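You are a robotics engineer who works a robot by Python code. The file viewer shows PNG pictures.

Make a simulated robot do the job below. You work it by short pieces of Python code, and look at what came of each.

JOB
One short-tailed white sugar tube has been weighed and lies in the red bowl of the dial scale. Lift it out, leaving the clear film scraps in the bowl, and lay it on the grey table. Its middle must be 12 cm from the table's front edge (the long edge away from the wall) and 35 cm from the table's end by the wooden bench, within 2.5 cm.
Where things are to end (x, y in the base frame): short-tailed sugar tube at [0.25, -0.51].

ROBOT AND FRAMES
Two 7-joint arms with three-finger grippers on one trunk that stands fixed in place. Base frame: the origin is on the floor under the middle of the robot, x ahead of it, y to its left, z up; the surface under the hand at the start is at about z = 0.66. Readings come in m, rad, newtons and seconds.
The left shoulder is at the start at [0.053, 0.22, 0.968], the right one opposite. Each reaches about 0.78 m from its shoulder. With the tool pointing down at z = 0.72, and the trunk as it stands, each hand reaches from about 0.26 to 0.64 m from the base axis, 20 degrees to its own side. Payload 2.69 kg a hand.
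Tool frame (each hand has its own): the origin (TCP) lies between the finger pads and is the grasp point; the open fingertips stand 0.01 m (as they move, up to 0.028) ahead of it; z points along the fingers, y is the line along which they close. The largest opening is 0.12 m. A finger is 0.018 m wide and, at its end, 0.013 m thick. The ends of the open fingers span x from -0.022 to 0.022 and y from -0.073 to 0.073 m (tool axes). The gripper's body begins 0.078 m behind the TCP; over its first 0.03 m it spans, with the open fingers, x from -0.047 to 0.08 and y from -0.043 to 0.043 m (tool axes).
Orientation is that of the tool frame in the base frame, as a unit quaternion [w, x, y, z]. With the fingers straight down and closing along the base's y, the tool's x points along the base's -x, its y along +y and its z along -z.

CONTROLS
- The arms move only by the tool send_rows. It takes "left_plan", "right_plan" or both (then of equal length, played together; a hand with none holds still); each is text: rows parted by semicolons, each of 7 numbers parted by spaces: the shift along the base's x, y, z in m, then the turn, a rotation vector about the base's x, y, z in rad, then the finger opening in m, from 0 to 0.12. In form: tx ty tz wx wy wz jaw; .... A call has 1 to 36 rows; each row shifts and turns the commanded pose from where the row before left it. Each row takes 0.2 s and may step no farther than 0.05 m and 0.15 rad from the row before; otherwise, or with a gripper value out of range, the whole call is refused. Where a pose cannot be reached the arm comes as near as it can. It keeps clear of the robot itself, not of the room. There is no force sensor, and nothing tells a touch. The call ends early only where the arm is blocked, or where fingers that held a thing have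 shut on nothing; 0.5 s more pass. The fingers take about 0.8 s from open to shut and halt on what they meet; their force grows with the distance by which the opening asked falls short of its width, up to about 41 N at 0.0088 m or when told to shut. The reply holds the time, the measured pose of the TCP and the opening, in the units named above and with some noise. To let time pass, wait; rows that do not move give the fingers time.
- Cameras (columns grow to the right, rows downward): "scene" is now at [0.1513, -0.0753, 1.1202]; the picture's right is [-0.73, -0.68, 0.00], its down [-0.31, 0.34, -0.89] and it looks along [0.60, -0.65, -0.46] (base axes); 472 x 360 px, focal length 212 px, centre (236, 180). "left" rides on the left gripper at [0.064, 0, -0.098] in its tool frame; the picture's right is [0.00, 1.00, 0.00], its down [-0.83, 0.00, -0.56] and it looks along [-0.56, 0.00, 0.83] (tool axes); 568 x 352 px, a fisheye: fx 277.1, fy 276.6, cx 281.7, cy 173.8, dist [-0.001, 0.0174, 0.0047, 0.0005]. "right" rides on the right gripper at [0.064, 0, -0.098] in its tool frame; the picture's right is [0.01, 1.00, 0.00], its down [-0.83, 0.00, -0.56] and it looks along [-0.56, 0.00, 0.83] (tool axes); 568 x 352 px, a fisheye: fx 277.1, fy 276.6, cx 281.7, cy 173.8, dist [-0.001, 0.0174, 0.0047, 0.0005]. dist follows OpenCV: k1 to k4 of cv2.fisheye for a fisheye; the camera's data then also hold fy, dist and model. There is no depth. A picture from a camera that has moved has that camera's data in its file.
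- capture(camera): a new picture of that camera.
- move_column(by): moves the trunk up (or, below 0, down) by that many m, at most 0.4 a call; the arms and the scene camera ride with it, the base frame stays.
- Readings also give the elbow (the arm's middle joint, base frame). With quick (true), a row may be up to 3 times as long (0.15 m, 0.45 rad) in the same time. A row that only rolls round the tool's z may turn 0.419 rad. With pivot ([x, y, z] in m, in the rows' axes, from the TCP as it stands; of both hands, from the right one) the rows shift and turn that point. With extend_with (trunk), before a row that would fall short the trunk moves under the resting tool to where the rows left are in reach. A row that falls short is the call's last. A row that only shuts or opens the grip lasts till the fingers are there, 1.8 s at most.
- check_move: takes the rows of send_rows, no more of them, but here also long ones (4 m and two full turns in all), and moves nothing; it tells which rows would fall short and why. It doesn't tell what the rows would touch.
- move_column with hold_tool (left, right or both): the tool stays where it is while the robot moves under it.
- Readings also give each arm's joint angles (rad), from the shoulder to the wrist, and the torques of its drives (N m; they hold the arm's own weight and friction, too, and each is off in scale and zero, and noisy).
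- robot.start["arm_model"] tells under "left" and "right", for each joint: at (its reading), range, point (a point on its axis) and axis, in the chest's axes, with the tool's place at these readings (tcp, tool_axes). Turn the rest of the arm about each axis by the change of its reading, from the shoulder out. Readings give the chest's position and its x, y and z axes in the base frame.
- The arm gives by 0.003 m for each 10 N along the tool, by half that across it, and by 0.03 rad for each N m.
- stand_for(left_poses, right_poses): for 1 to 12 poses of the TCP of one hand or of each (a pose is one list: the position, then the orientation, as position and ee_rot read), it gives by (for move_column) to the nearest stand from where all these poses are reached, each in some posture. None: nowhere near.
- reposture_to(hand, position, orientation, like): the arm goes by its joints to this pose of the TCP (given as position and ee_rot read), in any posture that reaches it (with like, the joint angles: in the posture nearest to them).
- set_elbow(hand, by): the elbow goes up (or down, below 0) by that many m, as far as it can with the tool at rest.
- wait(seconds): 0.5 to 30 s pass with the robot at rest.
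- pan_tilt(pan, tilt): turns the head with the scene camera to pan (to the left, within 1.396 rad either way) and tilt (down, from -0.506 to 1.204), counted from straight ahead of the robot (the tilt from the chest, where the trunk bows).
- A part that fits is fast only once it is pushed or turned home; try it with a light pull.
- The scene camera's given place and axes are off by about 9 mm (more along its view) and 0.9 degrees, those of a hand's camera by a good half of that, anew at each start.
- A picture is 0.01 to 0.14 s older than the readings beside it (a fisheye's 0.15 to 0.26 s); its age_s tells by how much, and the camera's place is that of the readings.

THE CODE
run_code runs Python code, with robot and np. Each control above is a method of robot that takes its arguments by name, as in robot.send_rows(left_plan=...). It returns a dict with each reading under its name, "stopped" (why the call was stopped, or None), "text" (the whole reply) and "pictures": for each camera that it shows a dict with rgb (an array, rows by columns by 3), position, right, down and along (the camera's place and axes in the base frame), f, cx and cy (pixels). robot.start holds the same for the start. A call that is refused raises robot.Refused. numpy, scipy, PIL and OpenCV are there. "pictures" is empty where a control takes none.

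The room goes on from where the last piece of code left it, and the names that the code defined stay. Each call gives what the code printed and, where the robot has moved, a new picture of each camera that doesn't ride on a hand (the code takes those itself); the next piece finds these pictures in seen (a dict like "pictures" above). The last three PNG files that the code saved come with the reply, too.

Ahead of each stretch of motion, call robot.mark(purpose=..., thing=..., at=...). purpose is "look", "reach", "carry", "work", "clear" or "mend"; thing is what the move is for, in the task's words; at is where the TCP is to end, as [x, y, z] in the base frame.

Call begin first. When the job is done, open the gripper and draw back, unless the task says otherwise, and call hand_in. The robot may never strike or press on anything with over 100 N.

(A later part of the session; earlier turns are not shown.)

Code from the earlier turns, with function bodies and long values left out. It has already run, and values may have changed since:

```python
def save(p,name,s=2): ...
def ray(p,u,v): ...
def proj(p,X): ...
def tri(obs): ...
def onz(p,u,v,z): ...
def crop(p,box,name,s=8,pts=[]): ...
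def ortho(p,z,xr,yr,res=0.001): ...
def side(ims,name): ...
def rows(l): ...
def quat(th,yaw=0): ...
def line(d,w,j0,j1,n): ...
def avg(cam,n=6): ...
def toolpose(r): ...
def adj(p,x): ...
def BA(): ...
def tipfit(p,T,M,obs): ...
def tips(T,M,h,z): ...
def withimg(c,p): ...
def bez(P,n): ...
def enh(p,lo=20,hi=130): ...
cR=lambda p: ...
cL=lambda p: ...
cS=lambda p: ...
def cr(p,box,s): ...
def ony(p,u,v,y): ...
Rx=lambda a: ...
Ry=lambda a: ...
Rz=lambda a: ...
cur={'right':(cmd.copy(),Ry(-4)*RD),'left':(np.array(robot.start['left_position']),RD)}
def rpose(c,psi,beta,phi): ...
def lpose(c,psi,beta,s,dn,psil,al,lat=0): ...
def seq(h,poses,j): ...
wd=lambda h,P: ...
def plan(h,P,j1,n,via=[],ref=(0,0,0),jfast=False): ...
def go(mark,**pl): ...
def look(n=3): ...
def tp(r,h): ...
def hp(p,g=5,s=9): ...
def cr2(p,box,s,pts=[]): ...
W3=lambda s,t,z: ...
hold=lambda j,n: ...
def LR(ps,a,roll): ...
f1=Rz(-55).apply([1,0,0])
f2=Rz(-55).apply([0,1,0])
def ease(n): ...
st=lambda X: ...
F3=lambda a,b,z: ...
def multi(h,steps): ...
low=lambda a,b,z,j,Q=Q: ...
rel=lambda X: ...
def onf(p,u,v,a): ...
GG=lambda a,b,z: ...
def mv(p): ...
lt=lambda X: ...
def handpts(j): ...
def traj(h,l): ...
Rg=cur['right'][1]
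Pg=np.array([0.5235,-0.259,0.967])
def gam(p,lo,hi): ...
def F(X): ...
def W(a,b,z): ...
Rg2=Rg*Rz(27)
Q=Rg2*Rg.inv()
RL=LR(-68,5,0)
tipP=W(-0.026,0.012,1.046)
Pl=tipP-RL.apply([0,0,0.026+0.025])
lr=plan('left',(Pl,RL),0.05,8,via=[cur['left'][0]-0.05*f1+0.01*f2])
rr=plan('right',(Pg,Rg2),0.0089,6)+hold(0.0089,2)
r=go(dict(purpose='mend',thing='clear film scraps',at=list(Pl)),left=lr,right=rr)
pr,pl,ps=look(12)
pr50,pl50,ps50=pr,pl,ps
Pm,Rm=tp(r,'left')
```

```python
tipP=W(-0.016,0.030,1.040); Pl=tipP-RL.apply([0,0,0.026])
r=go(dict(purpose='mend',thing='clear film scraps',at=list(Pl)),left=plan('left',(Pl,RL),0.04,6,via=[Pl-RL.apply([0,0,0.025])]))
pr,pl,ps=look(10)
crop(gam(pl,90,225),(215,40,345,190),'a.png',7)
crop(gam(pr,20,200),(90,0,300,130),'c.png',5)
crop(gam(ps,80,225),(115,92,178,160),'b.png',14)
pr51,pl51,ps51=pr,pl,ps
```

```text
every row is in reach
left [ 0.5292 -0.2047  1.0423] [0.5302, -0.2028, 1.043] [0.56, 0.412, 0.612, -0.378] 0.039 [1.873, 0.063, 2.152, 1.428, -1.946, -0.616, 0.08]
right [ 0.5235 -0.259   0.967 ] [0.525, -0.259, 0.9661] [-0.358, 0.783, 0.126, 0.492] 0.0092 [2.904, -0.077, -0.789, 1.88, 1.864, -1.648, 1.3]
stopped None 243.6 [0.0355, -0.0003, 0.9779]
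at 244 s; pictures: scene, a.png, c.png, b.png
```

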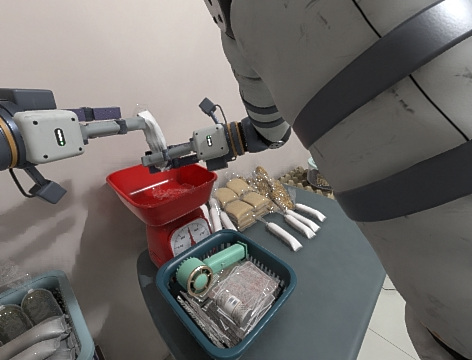

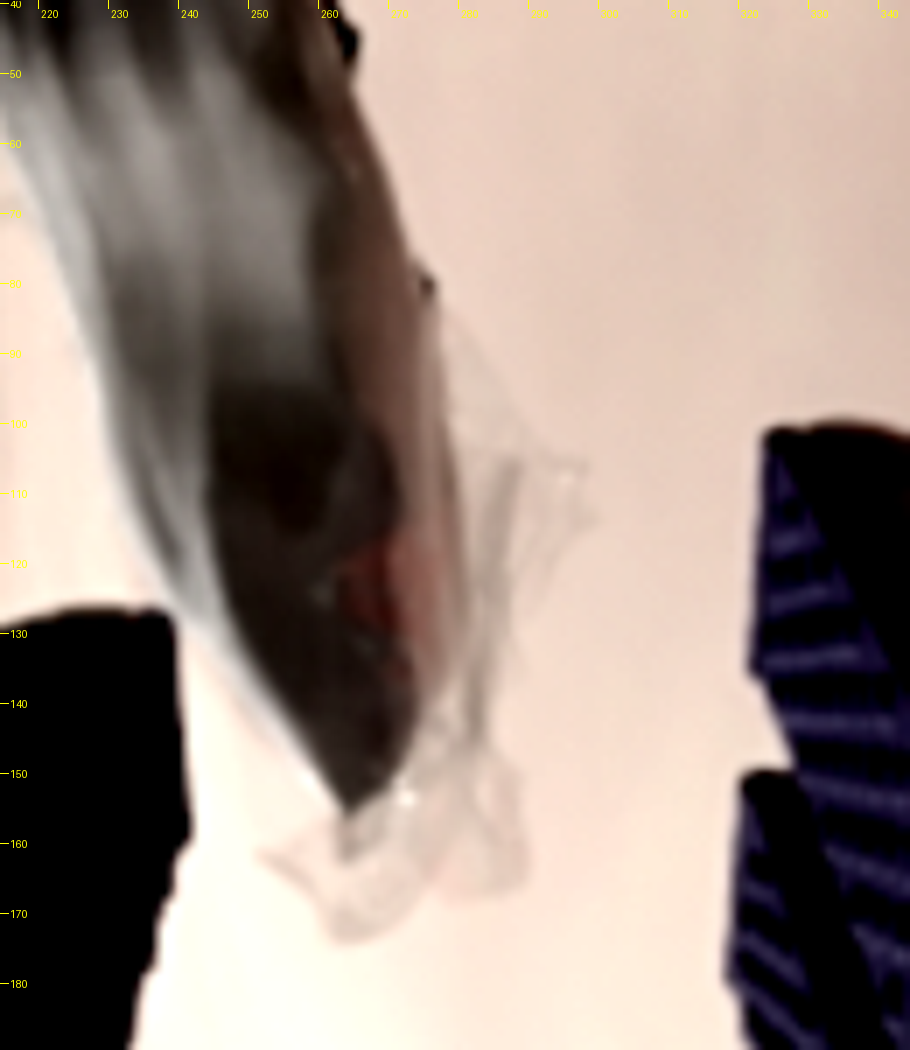

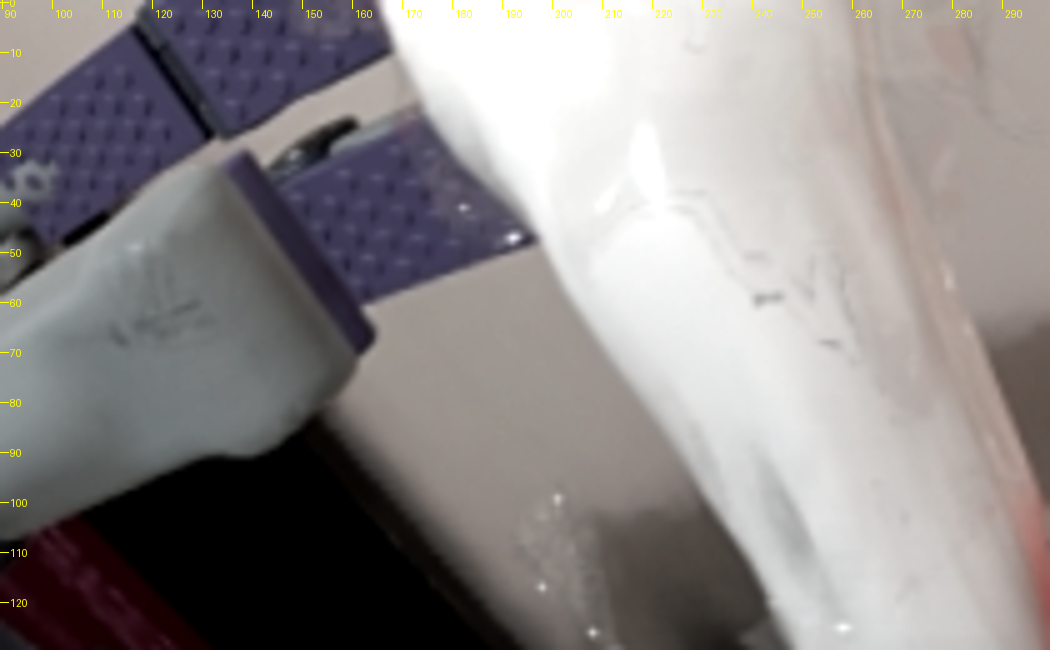

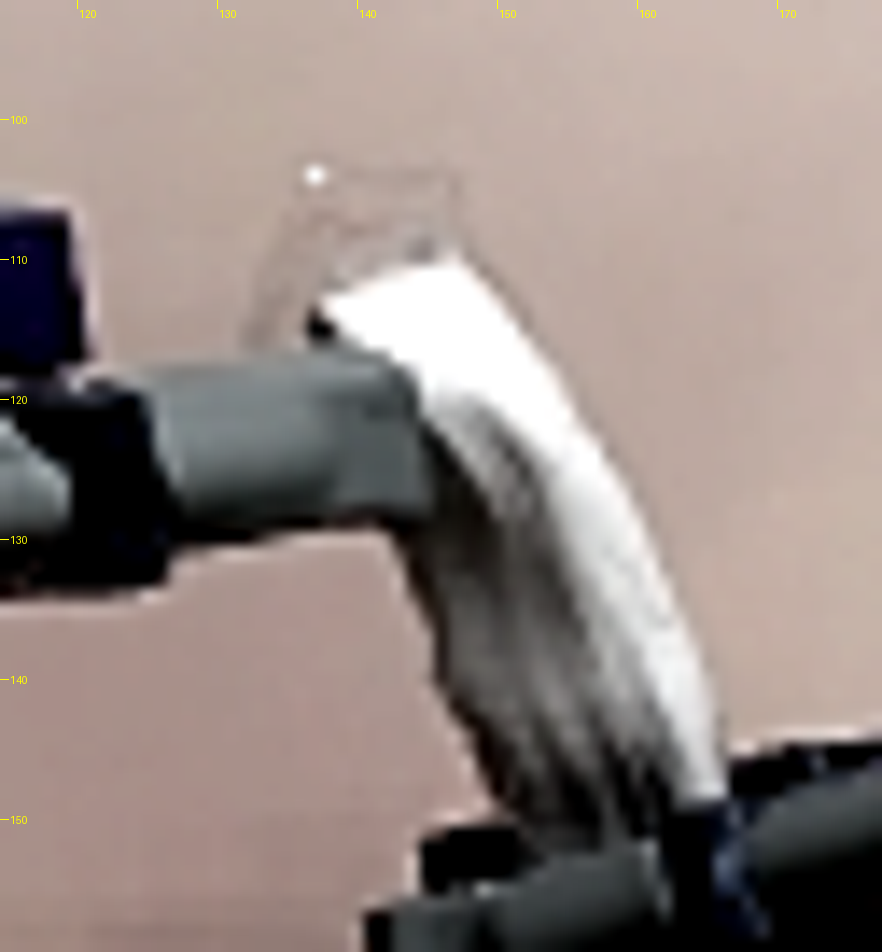

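```python
Pm,Rm=tp(r,'left')
def T(X): return (Rm.T@(np.array(X)-Pm)).round(4)
for nm,obs in dict(near=[(ps,137,113),(pl50,300,120),(pl,264,156)],nearLL=[(pl50,300,120),(pl,264,156)],Alow=[(pl50,323,83),(pl,298,106)],fold=[(pl50,318,80),(pl,288,105)],Atop=[(pl50,318,132),(pl,290,166)],
                   Dtop=[(pl50,298,138),(pl,264,174)],Dfar=[(pl50,289,126),(pl,251,162)],Ae=[(pl50,302,89),(pl,260,123)],g1=[(pr,192,47),(pl,262,95)],g2=[(pr,182,41),(pl,263,103)],g3=[(pr,172,25),(pl,260,123)],g4=[(pr,182,41),(pl,288,105)]).items():
    X,e=tri(obs); print(nm,F(X),'tool',T(X),e,[proj(p,X).round(0) for p in (pr,pl,ps)])
for x in (-.009,.009):
  for z in (0.026,0.03,0.034): X=Pm+Rm@[x,0,z]; print(x,z,F(X),[proj(p,X).round(0) for p in (pr,pl,ps)])
crop(hp(pl,9,5),(225,60,315,185),'a.png',8)
crop(gam(pr,30,140),(140,0,220,75),'c.png',12)
```

```text
near [-0.0077  0.0247  1.053 ] tool [-0.0132 -0.005   0.0355] [array([-0.1,  0.1]), array([-0.6,  1.5]), array([ 0.6, -1.6])] [array([173., -14.]), array([265., 154.]), array([137., 113.])]
nearLL [-0.0167  0.0267  1.0494] tool [-0.0088 -0.005   0.0266] [array([0.4, 0.5]), array([-0.5, -0.5])] [array([163.,   4.]), array([263., 155.]), array([133., 116.])]
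Alow [0.0286 0.0363 1.0343] tool [0.0026 0.0145 0.0698] [array([0.6, 0.6]), array([-0.7, -0.7])] [array([286., -24.]), array([297., 105.]), array([144., 120.])]
fold [0.0074 0.0343 1.0286] tool [0.01   0.0078 0.0502] [array([0.3, 0.4]), array([-0.4, -0.5])] [array([244.,  11.]), array([288., 105.]), array([139., 125.])]
Atop [7.0000e-04 3.6600e-02 1.0625e+00] tool [-0.0231  0.0085  0.0402] [array([0.8, 0.7]), array([-0.9, -0.7])] [array([188., -51.]), array([289., 165.]), array([132., 106.])]
Dtop [-0.0109  0.0247  1.0632] tool [-0.023  -0.0057  0.0315] [array([0.3, 0.3]), array([-0.3, -0.3])] [array([151., -31.]), array([264., 174.]), array([135., 107.])]
Dfar [-0.0175  0.0201  1.0532] tool [-0.0126 -0.0117  0.027 ] [array([0.1, 0.1]), array([-0.1, -0.2])] [array([148.,   3.]), array([251., 162.]), array([136., 114.])]
Ae [-0.0288  0.0292  1.0279] tool [ 0.0137 -0.0053  0.0162] [array([0.2, 0.2]), array([-0.2, -0.3])] [array([173.,  54.]), array([260., 123.]), array([130., 130.])]
g1 [-0.0175  0.0275  1.0225] tool [ 0.0181 -0.0044  0.0281] [array([6.5, 7.2]), array([0.9, 9.1])] [array([198.,  54.]), array([263., 104.]), array([136., 132.])]
g2 [-0.0194  0.028   1.0265] tool [ 0.0143 -0.0043  0.0257] [array([8.1, 7.5]), array([ 0.1, 10.5])] [array([190.,  49.]), array([263., 114.]), array([134., 130.])]
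g3 [-0.0162  0.0246  1.0364] tool [ 0.0041 -0.0069  0.0287] [array([7.9, 5. ]), array([-1.2,  7.8])] [array([180.,  30.]), array([259., 131.]), array([136., 124.])]
g4 [-0.027   0.0413  1.0244] tool [0.0173 0.0069 0.0156] [array([6.6, 6. ]), array([-0. , 10.3])] [array([189.,  47.]), array([288., 115.]), array([125., 132.])]
-0.009 0.026 [-0.0162  0.0317  1.0497] [array([168.,  -1.]), array([273., 156.]), array([131., 116.])]
-0.009 0.03 [-0.0123  0.0309  1.0493] [array([175.,  -5.]), array([273., 153.]), array([133., 116.])]
-0.009 0.034 [-0.0084  0.03    1.049 ] [array([182.,  -8.]), array([274., 149.]), array([134., 115.])]
0.009 0.026 [-0.0177  0.0321  1.0318] [array([189.,  34.]), array([273., 124.]), array([132., 127.])]
0.009 0.03 [-0.0138  0.0312  1.0314] [array([196.,  31.]), array([273., 120.]), array([134., 126.])]
0.009 0.034 [-0.01    0.0303  1.0311] [array([203.,  28.]), array([273., 117.]), array([136., 126.])]
at 244 s; pictures: a.png, c.png
```

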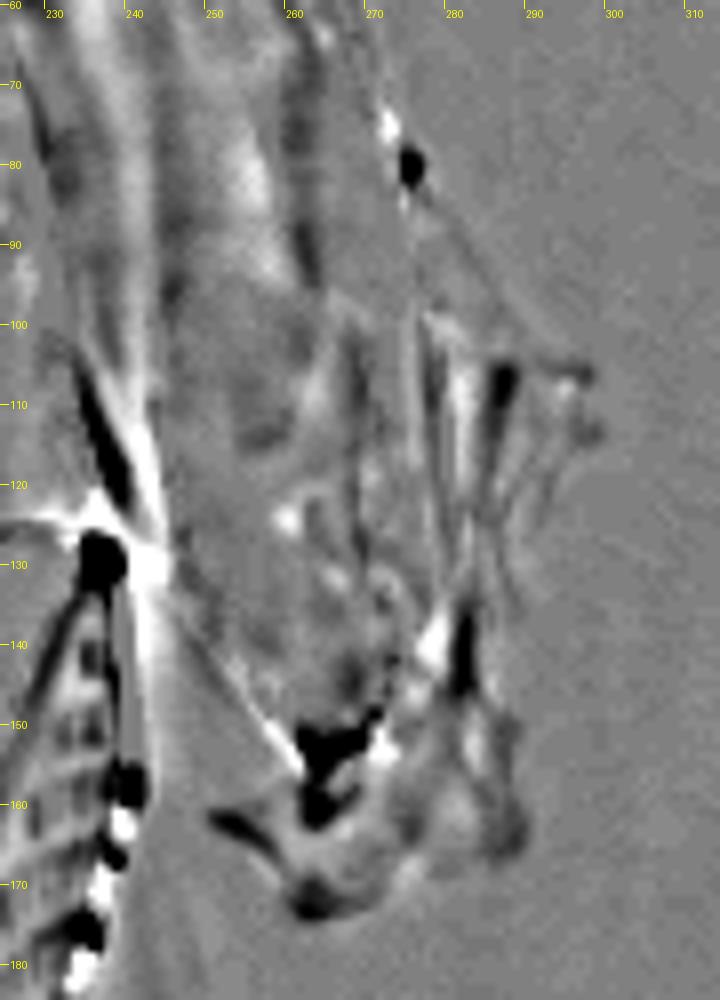

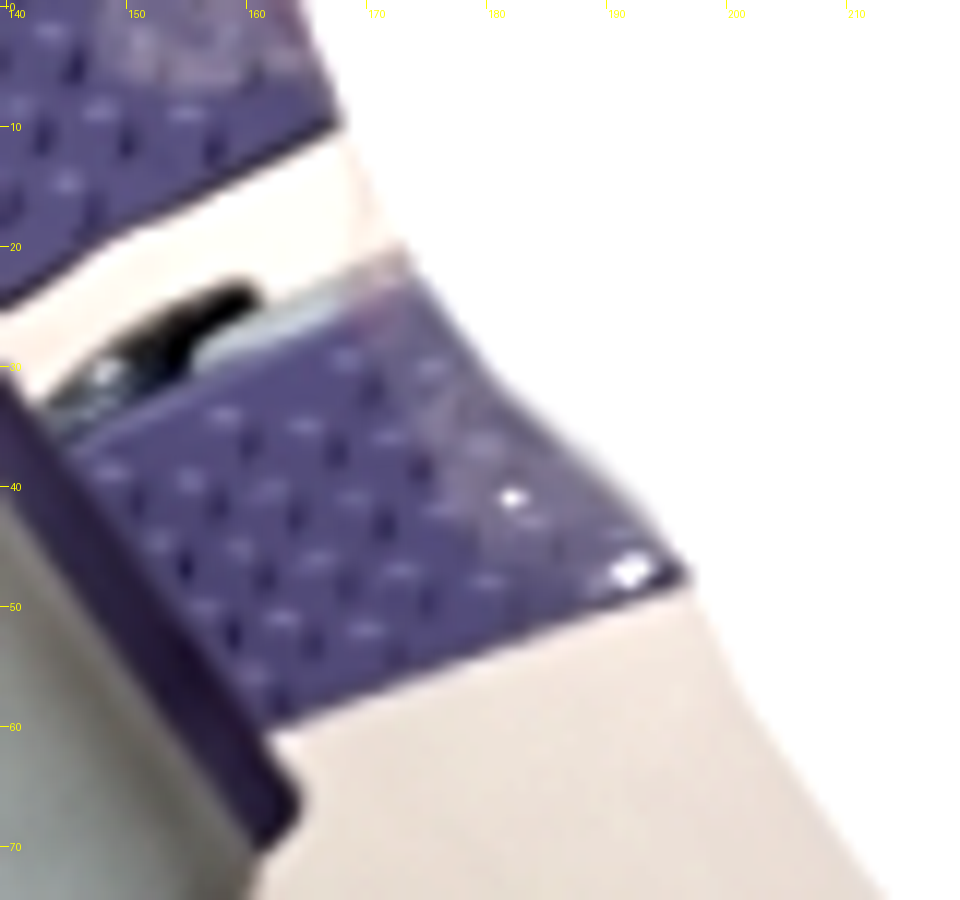

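```python
for x in (-.009,.009): print(proj(pr,Pm+Rm@[x,-0.0195,0.025]).round(0),proj(ps,Pm+Rm@[x,-0.0195,0.025]).round(0),proj(pl,Pm+Rm@[x,-0.0195,0.025]).round(0))
Pl=cur['left'][0]+RL.apply([-0.001,-0.001,0.006])
r=go(dict(purpose='mend',thing='clear film scraps',at=list(Pl)),left=plan('left',(Pl,RL),0.02,3)+hold(0,1))
pr,pl,ps=look(8)
crop(gam(pl,60,225),(215,40,345,190),'a.png',7)
crop(gam(pr,20,200),(90,0,330,130),'c.png',5)
crop(gam(ps,80,225),(115,92,178,160),'b.png',14)
print({k:v for k,v in r.items() if 'torque' in k})
```

```text
[138.  22.] [139. 117.] [235. 158.]
[164.  59.] [141. 128.] [231. 125.]
every row is in reach
left [ 0.5305 -0.2107  1.0427] [0.5302, -0.2089, 1.0439] [0.56, 0.411, 0.612, -0.378] 0.0011 [1.881, 0.044, 2.147, 1.401, -1.943, -0.609, 0.075]
right [ 0.5235 -0.259   0.967 ] [0.525, -0.259, 0.9661] [-0.358, 0.783, 0.126, 0.492] 0.0092 [2.904, -0.077, -0.789, 1.88, 1.864, -1.648, 1.3]
stopped None 247.9 [0.0355, -0.0003, 0.9779]
{'left_joint torques': [15.1, -1.1, 7.34, 2.38, -0.07, 1.58, 0.1], 'right_joint torques': [11.57, -1.32, -2.78, -4.85, 0.64, -1.19, 0.1]}
at 249 s; pictures: scene, a.png, c.png, b.png
```

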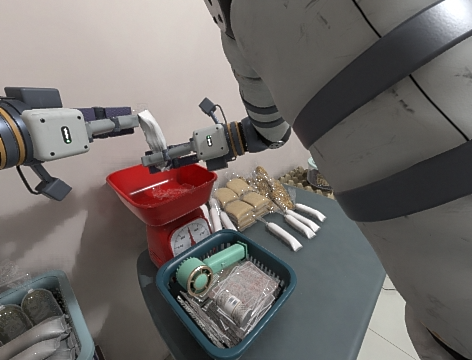

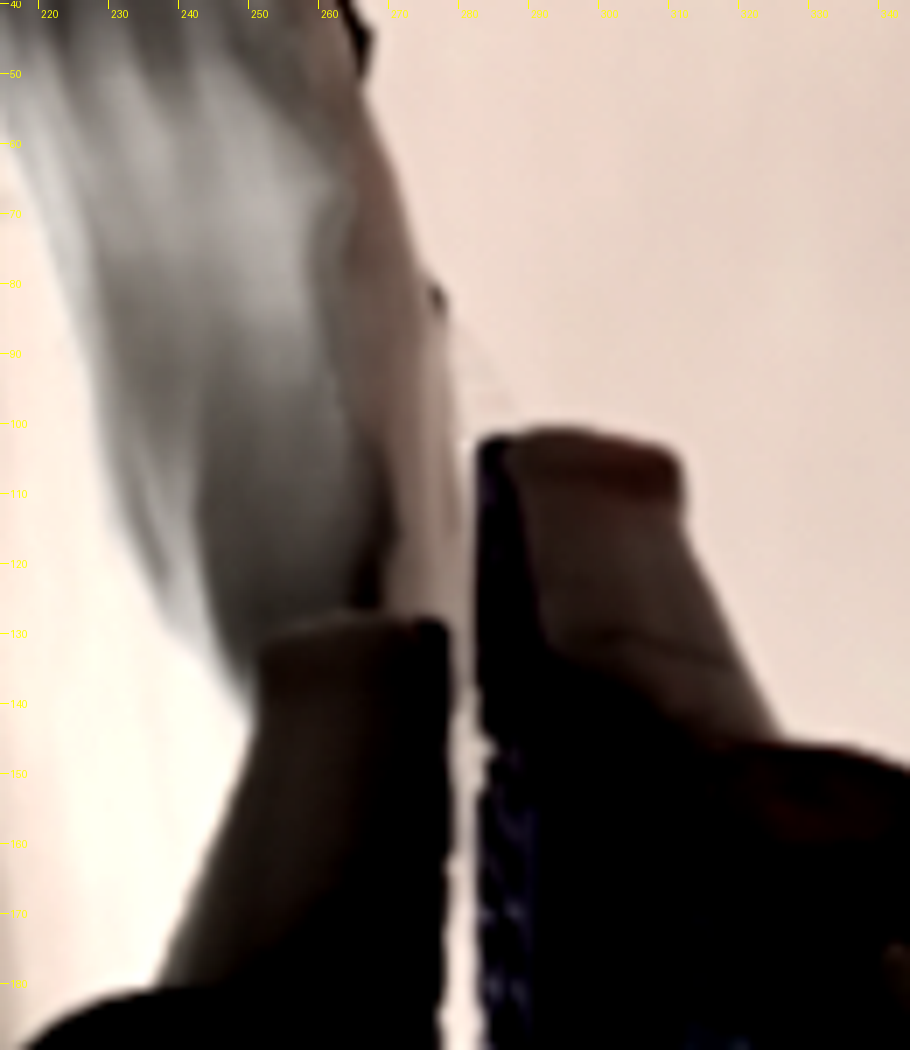

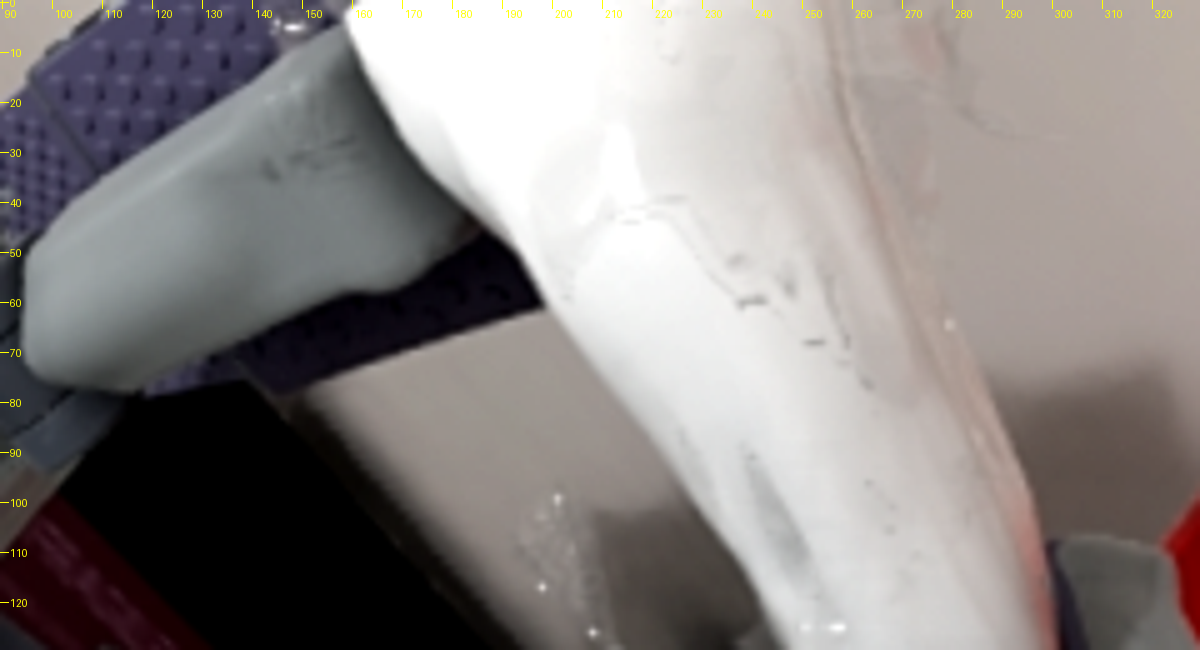

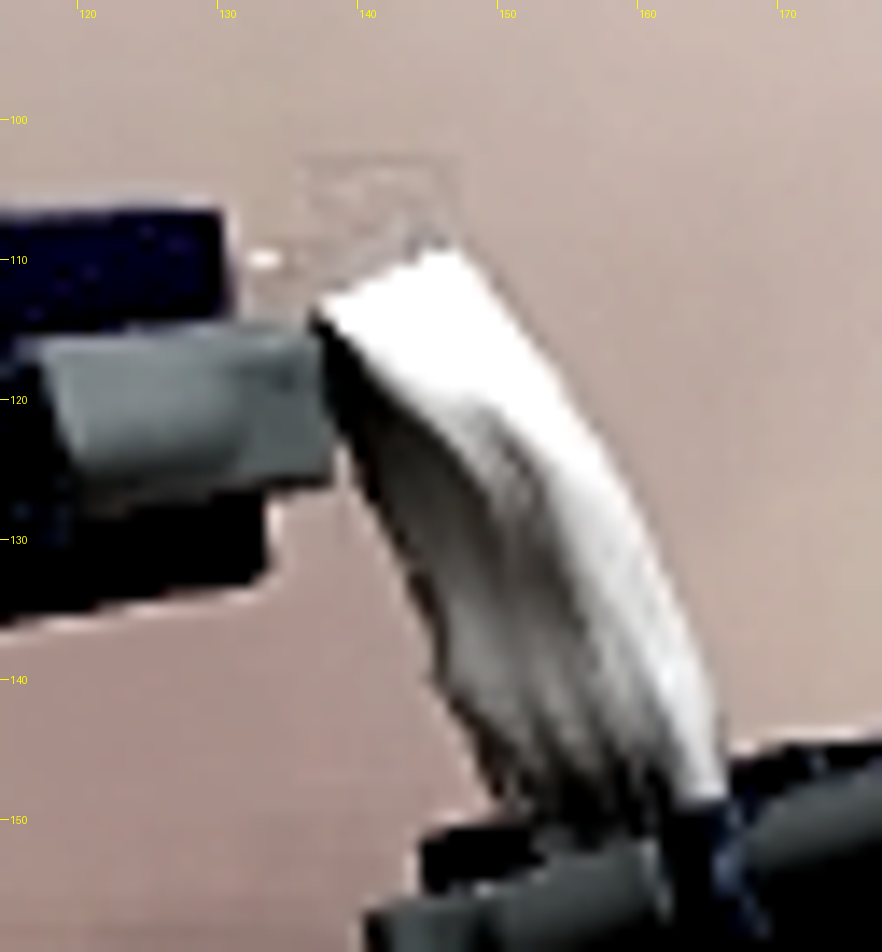

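```python
def show(n=6,lb=(205,20,345,190),rb=(90,0,330,250),sb=(105,72,185,180)):
    global pr,pl,ps
    pr,pl,ps=look(n)
    crop(gam(pl,60,225),lb,'a.png',6); crop(gam(pr,10,210),rb,'c.png',4); crop(gam(ps,60,225),sb,'b.png',10)
def tq(r): print({k:v for k,v in r.items() if 'torque' in k})
Pl=cur['left'][0]-0.004*f1+0.013*f2+np.array([0,0,0.022])
r=go(dict(purpose='mend',thing='clear film scraps',at=list(Pl)),left=plan('left',(Pl,RL),0,5)); tq(r); show()
```

```text
every row is in reach
left [ 0.5389 -0.1999  1.0647] [0.5393, -0.1986, 1.0649] [0.559, 0.411, 0.612, -0.378] 0.0011 [1.934, 0.054, 2.166, 1.354, -1.847, -0.632, 0.014]
right [ 0.5235 -0.259   0.967 ] [0.525, -0.2589, 0.9662] [-0.357, 0.783, 0.126, 0.493] 0.0092 [2.904, -0.077, -0.789, 1.88, 1.864, -1.648, 1.3]
stopped None 251.9 [0.0355, -0.0003, 0.9779]
{'left_joint torques': [15.8, 0.02, 7.35, 2.21, 0.02, 1.69, 0.04], 'right_joint torques': [11.67, -1.83, -2.95, -4.66, 0.58, -1.07, 0.15]}
at 252 s; pictures: scene, a.png, c.png, b.png
```

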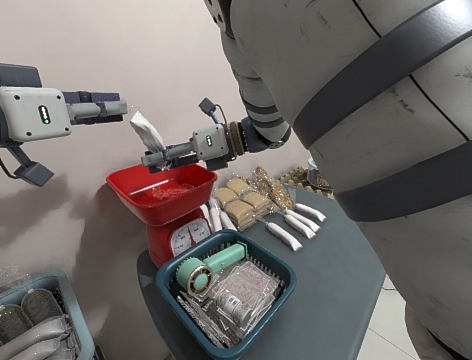

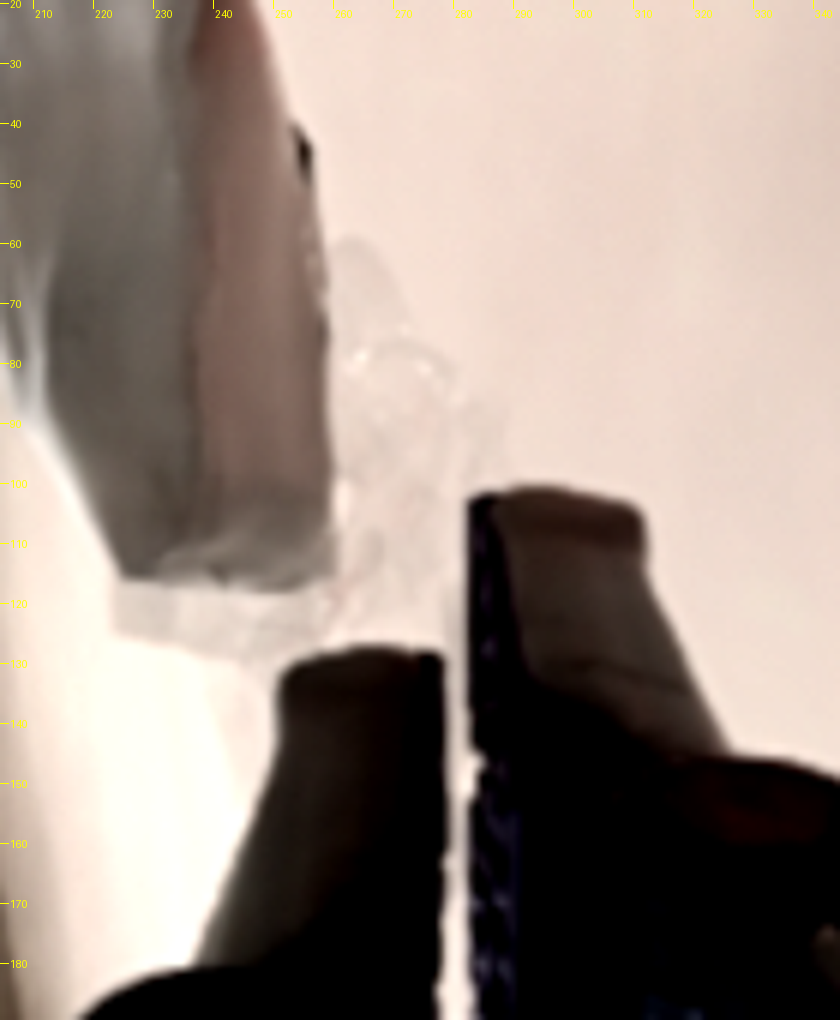

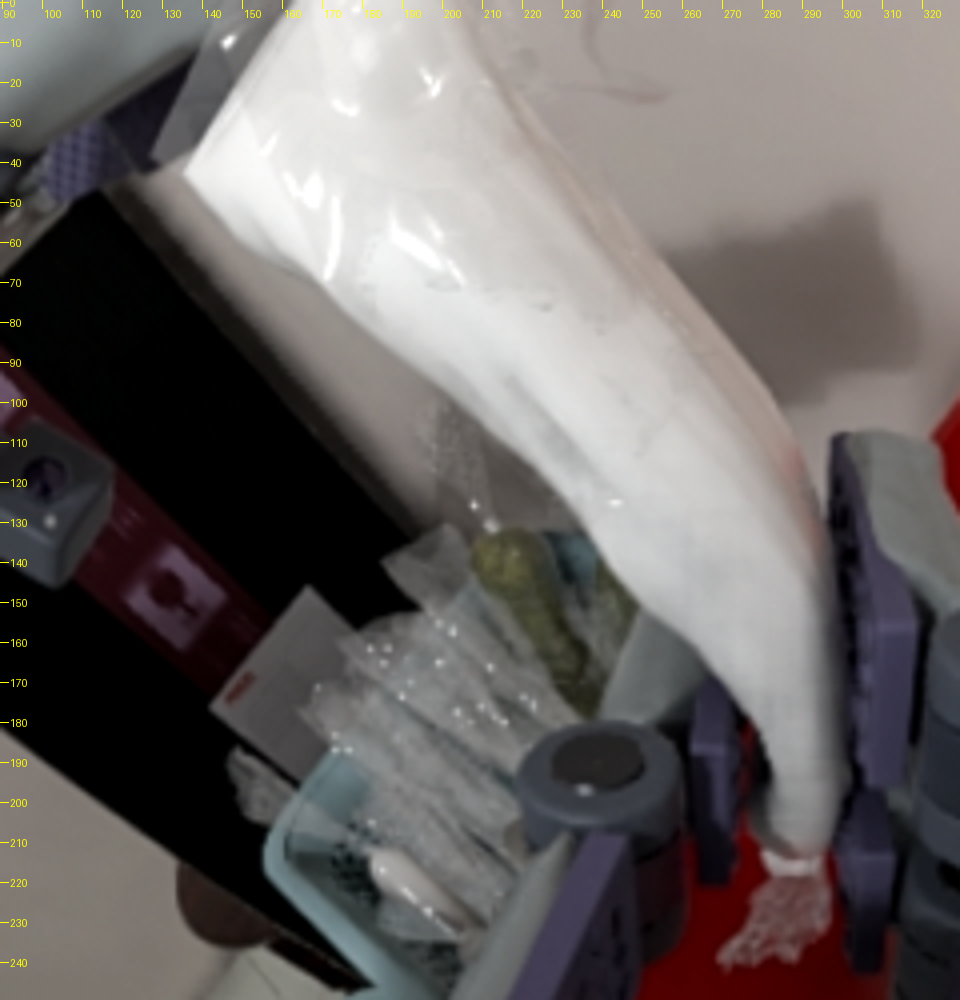

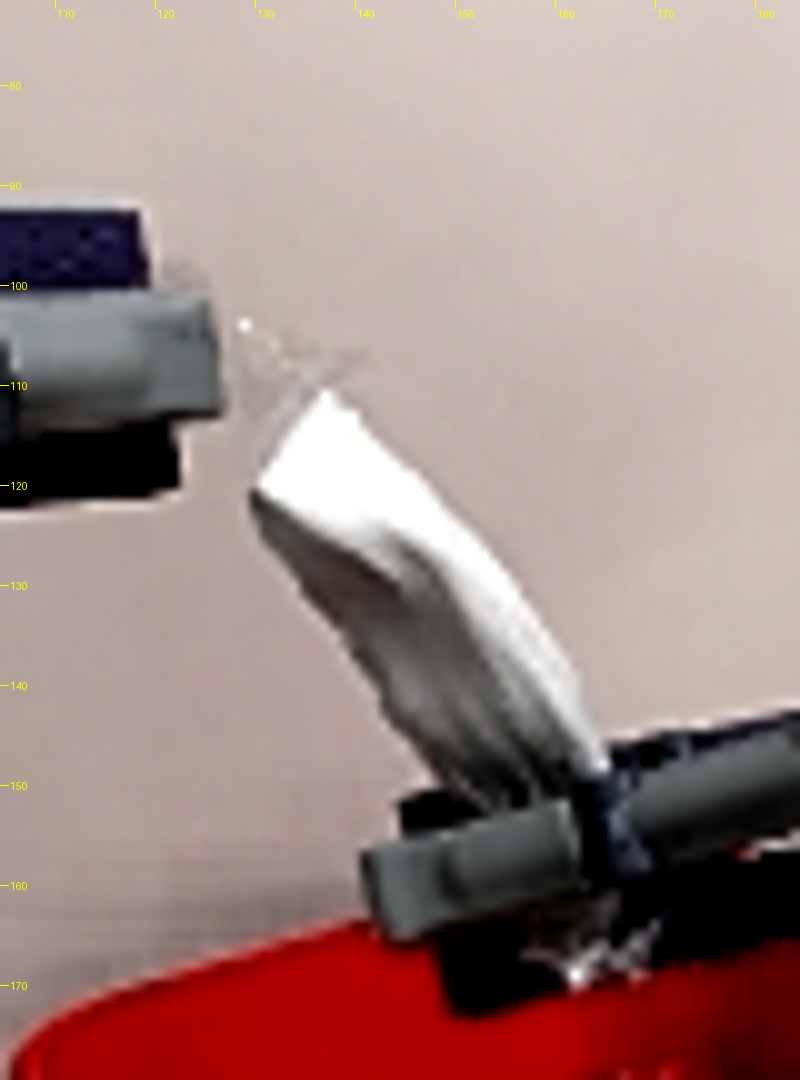

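```python
Pl=cur['left'][0]-0.002*f1-0.006*f2+np.array([0,0,0.018])
r=go(dict(purpose='mend',thing='clear film scraps',at=list(Pl)),left=plan('left',(Pl,RL),0,4)); tq(r); show(3)
```

```text
every row is in reach
left [ 0.5328 -0.2017  1.0827] [0.5324, -0.2012, 1.083] [0.56, 0.411, 0.613, -0.377] 0.0011 [2.005, 0.061, 2.128, 1.351, -1.824, -0.621, 0.068]
right [ 0.5235 -0.259   0.967 ] [0.5251, -0.2589, 0.9664] [-0.356, 0.783, 0.126, 0.493] 0.0092 [2.908, -0.079, -0.791, 1.88, 1.864, -1.648, 1.302]
stopped None 255.8 [0.0357, 0.0003, 0.9769]
{'left_joint torques': [16.88, 0.43, 8.63, 1.55, -0.1, 2.04, 0.03], 'right_joint torques': [11.08, -1.59, -3.28, -4.22, 0.4, -0.75, 0.16]}
at 256 s; pictures: scene, a.png, c.png, b.png
```

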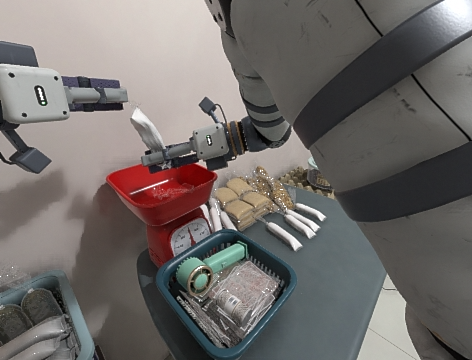

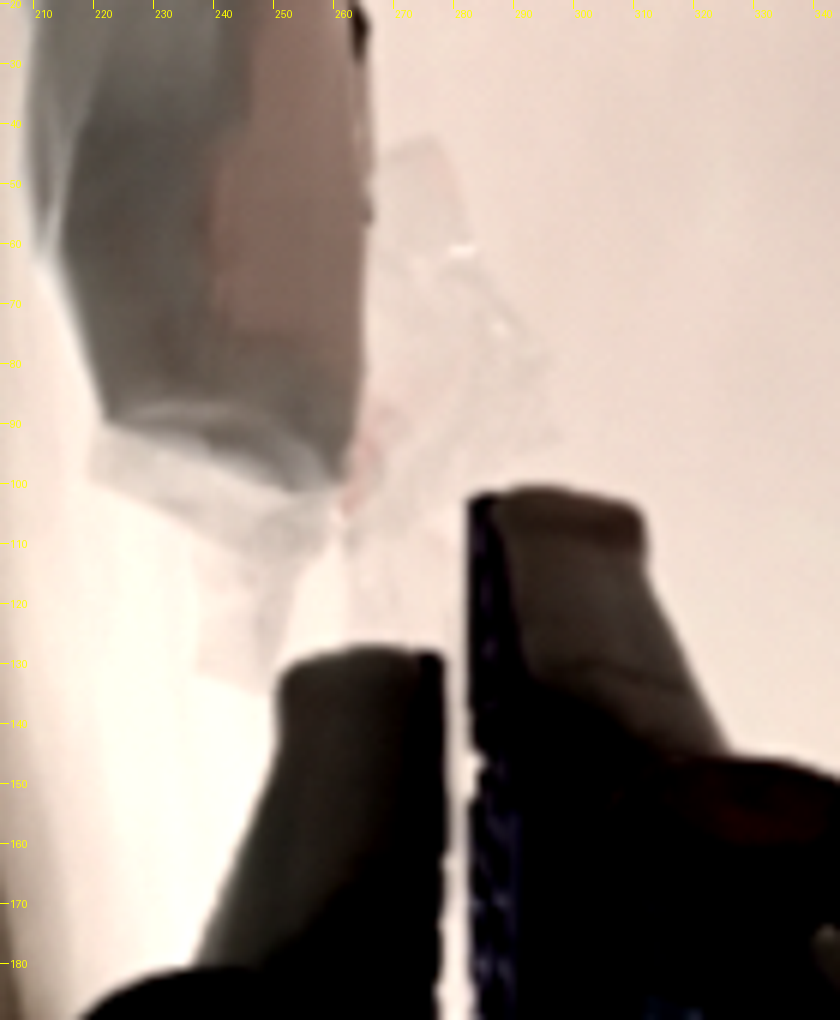

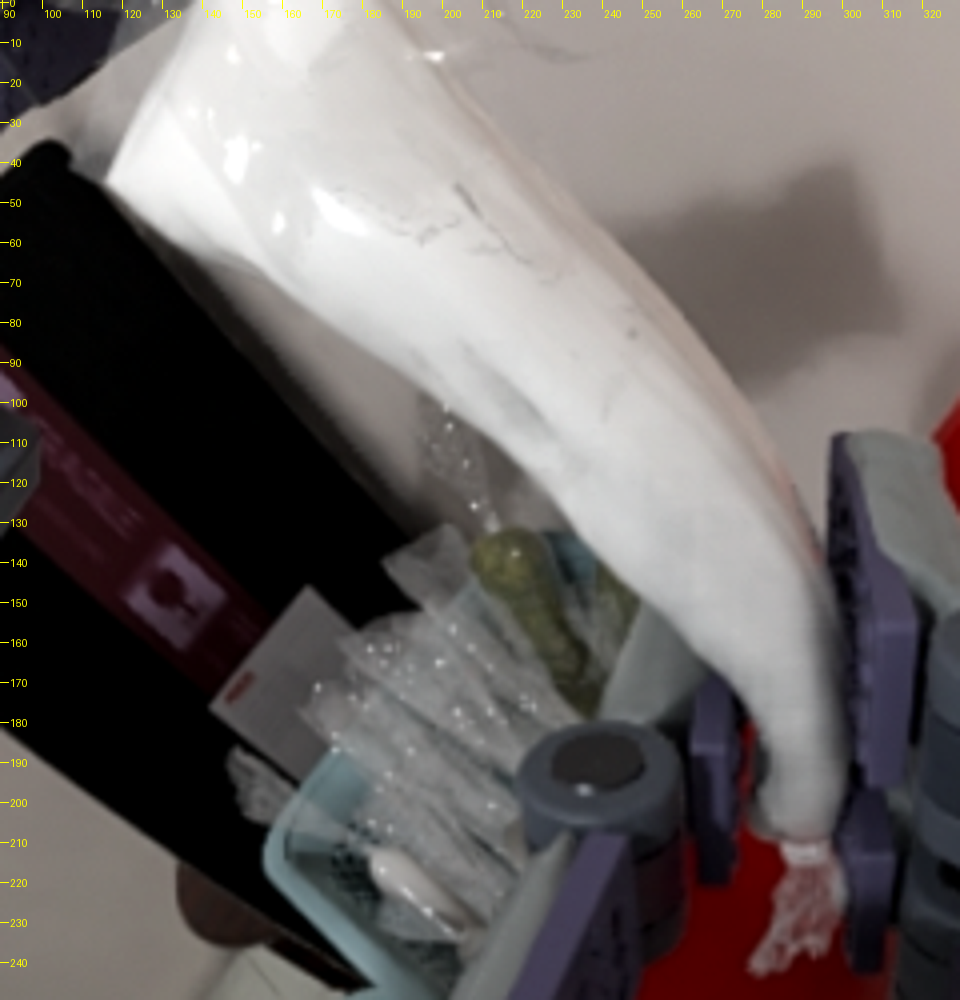

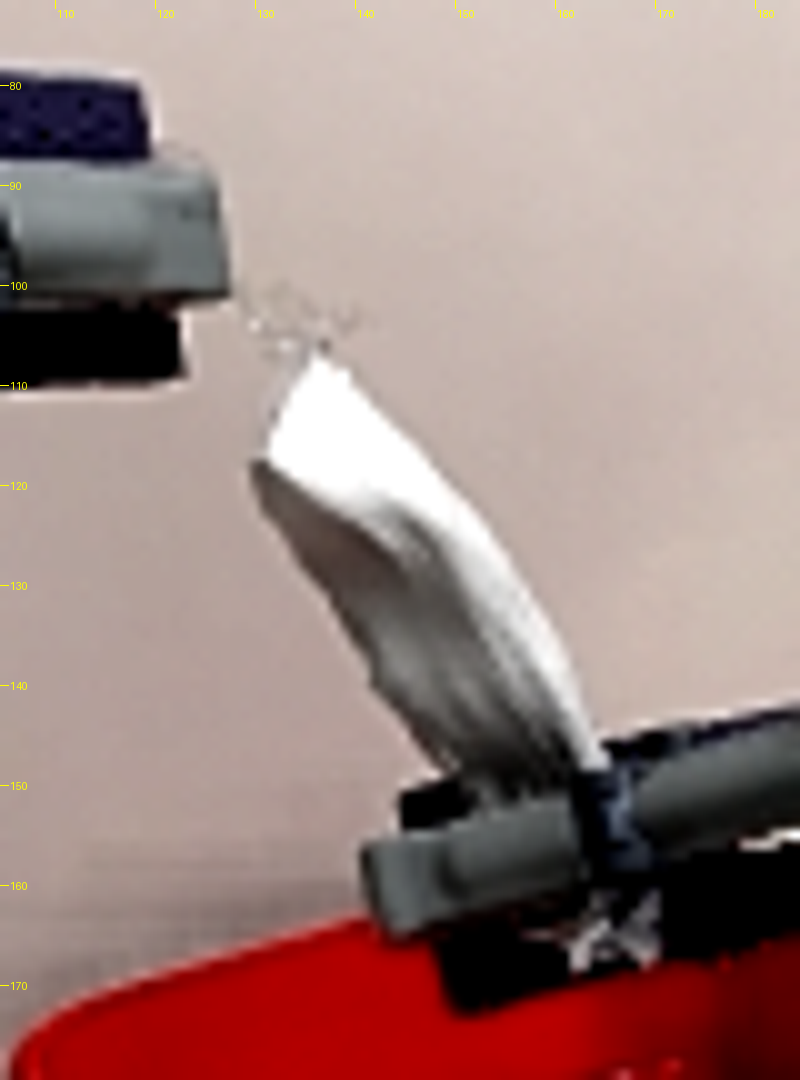

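```python
ref=np.array([0.009,-0.005,0.]); Rg3=Rg2*Rz(28); Pg3=Pg+Rg2.apply(ref)-Rg3.apply(ref)
Pl=cur['left'][0]-0.001*f1+0.001*f2+np.array([0,0,0.011])
r=go(dict(purpose='mend',thing='clear film scraps',at=list(Pl)),left=hold(0,2)+plan('left',(Pl,RL),0,4),right=plan('right',(Pg3,Rg3),0.0089,4,ref=ref)+hold(0.0089,2)); tq(r); show(3)
```

```text
every row is in reach
left [ 0.5331 -0.2003  1.0937] [0.5334, -0.2009, 1.0943] [0.559, 0.412, 0.612, -0.378] 0.0011 [2.028, 0.056, 2.136, 1.326, -1.794, -0.634, 0.052]
right [ 0.5202 -0.2554  0.968 ] [0.5205, -0.2548, 0.9686] [-0.468, 0.789, -0.069, 0.391] 0.0092 [2.909, -0.094, -0.796, 1.902, 1.873, -1.662, 1.792]
stopped None 259.7 [0.0351, 0.0002, 0.9752]
{'left_joint torques': [17.46, 0.39, 9.16, 1.55, -0.15, 2.41, 0.02], 'right_joint torques': [10.14, -0.64, -3.17, -3.81, 0.25, -0.45, 0.14]}
at 260 s; pictures: scene, a.png, c.png, b.png
```

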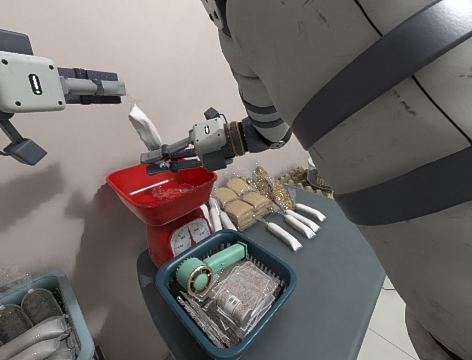

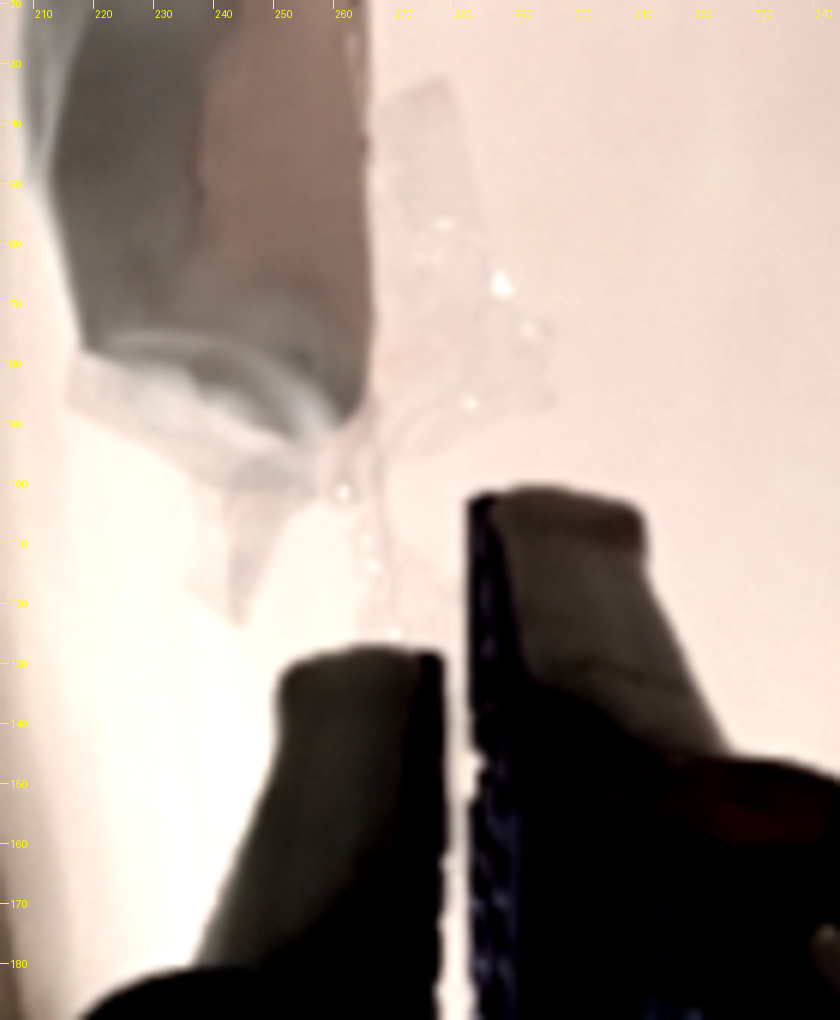

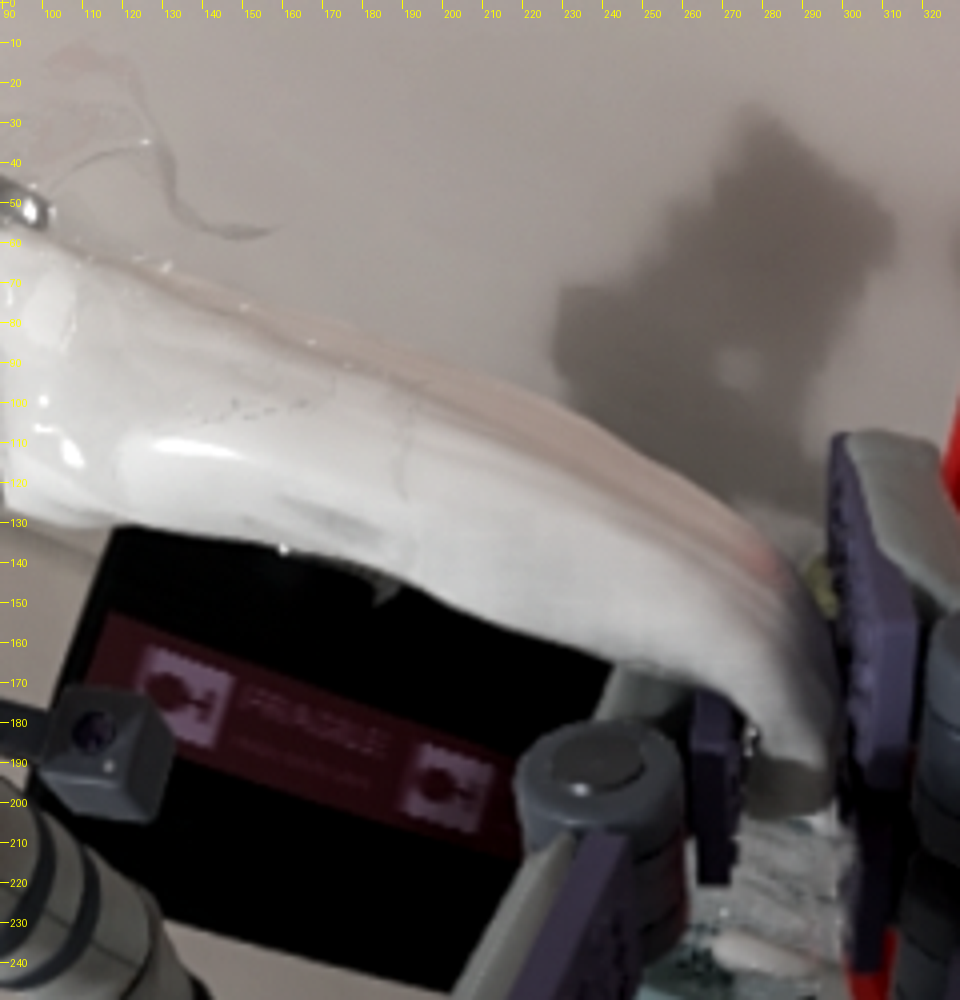

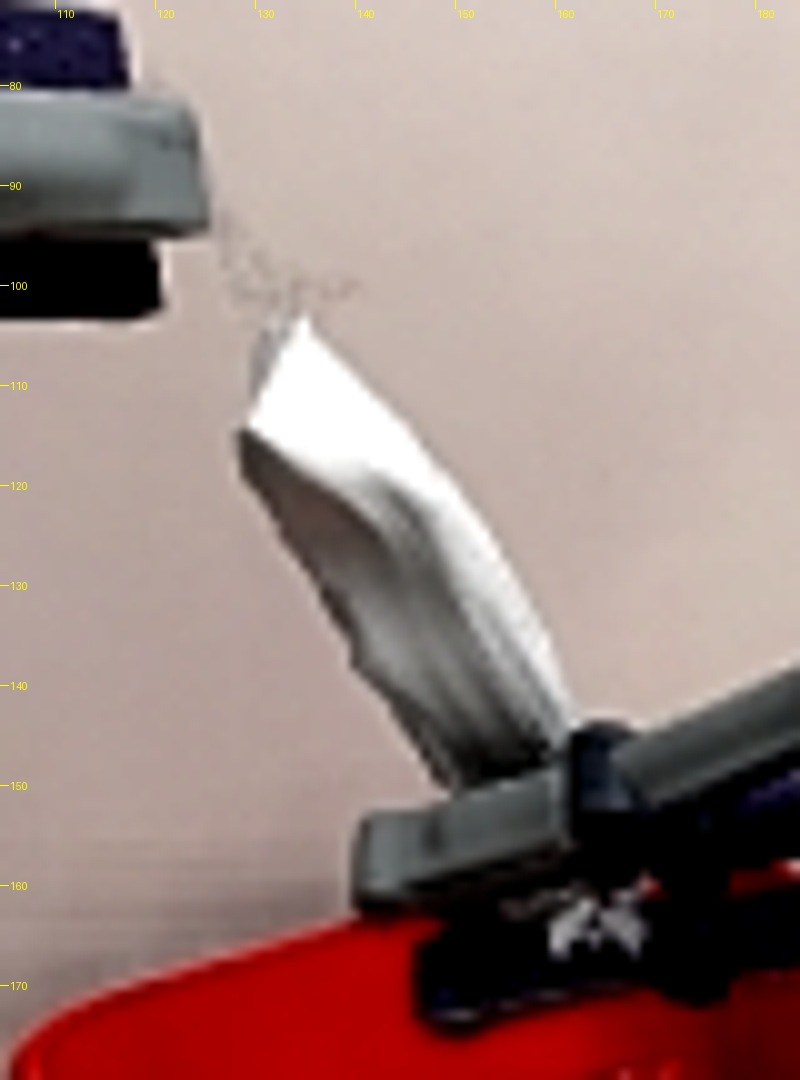

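```python
pr,pl,ps=look(8)
crop(gam(pr,40,215),(20,0,180,150),'c.png',7)
crop(gam(pl,90,215),(205,20,305,135),'a.png',9)
crop(gam(pr,0,150),(230,130,330,250),'b.png',7)
pr53,pl53,ps53=pr,pl,ps
```

```text
at 263 s; pictures: c.png, a.png, b.png
```

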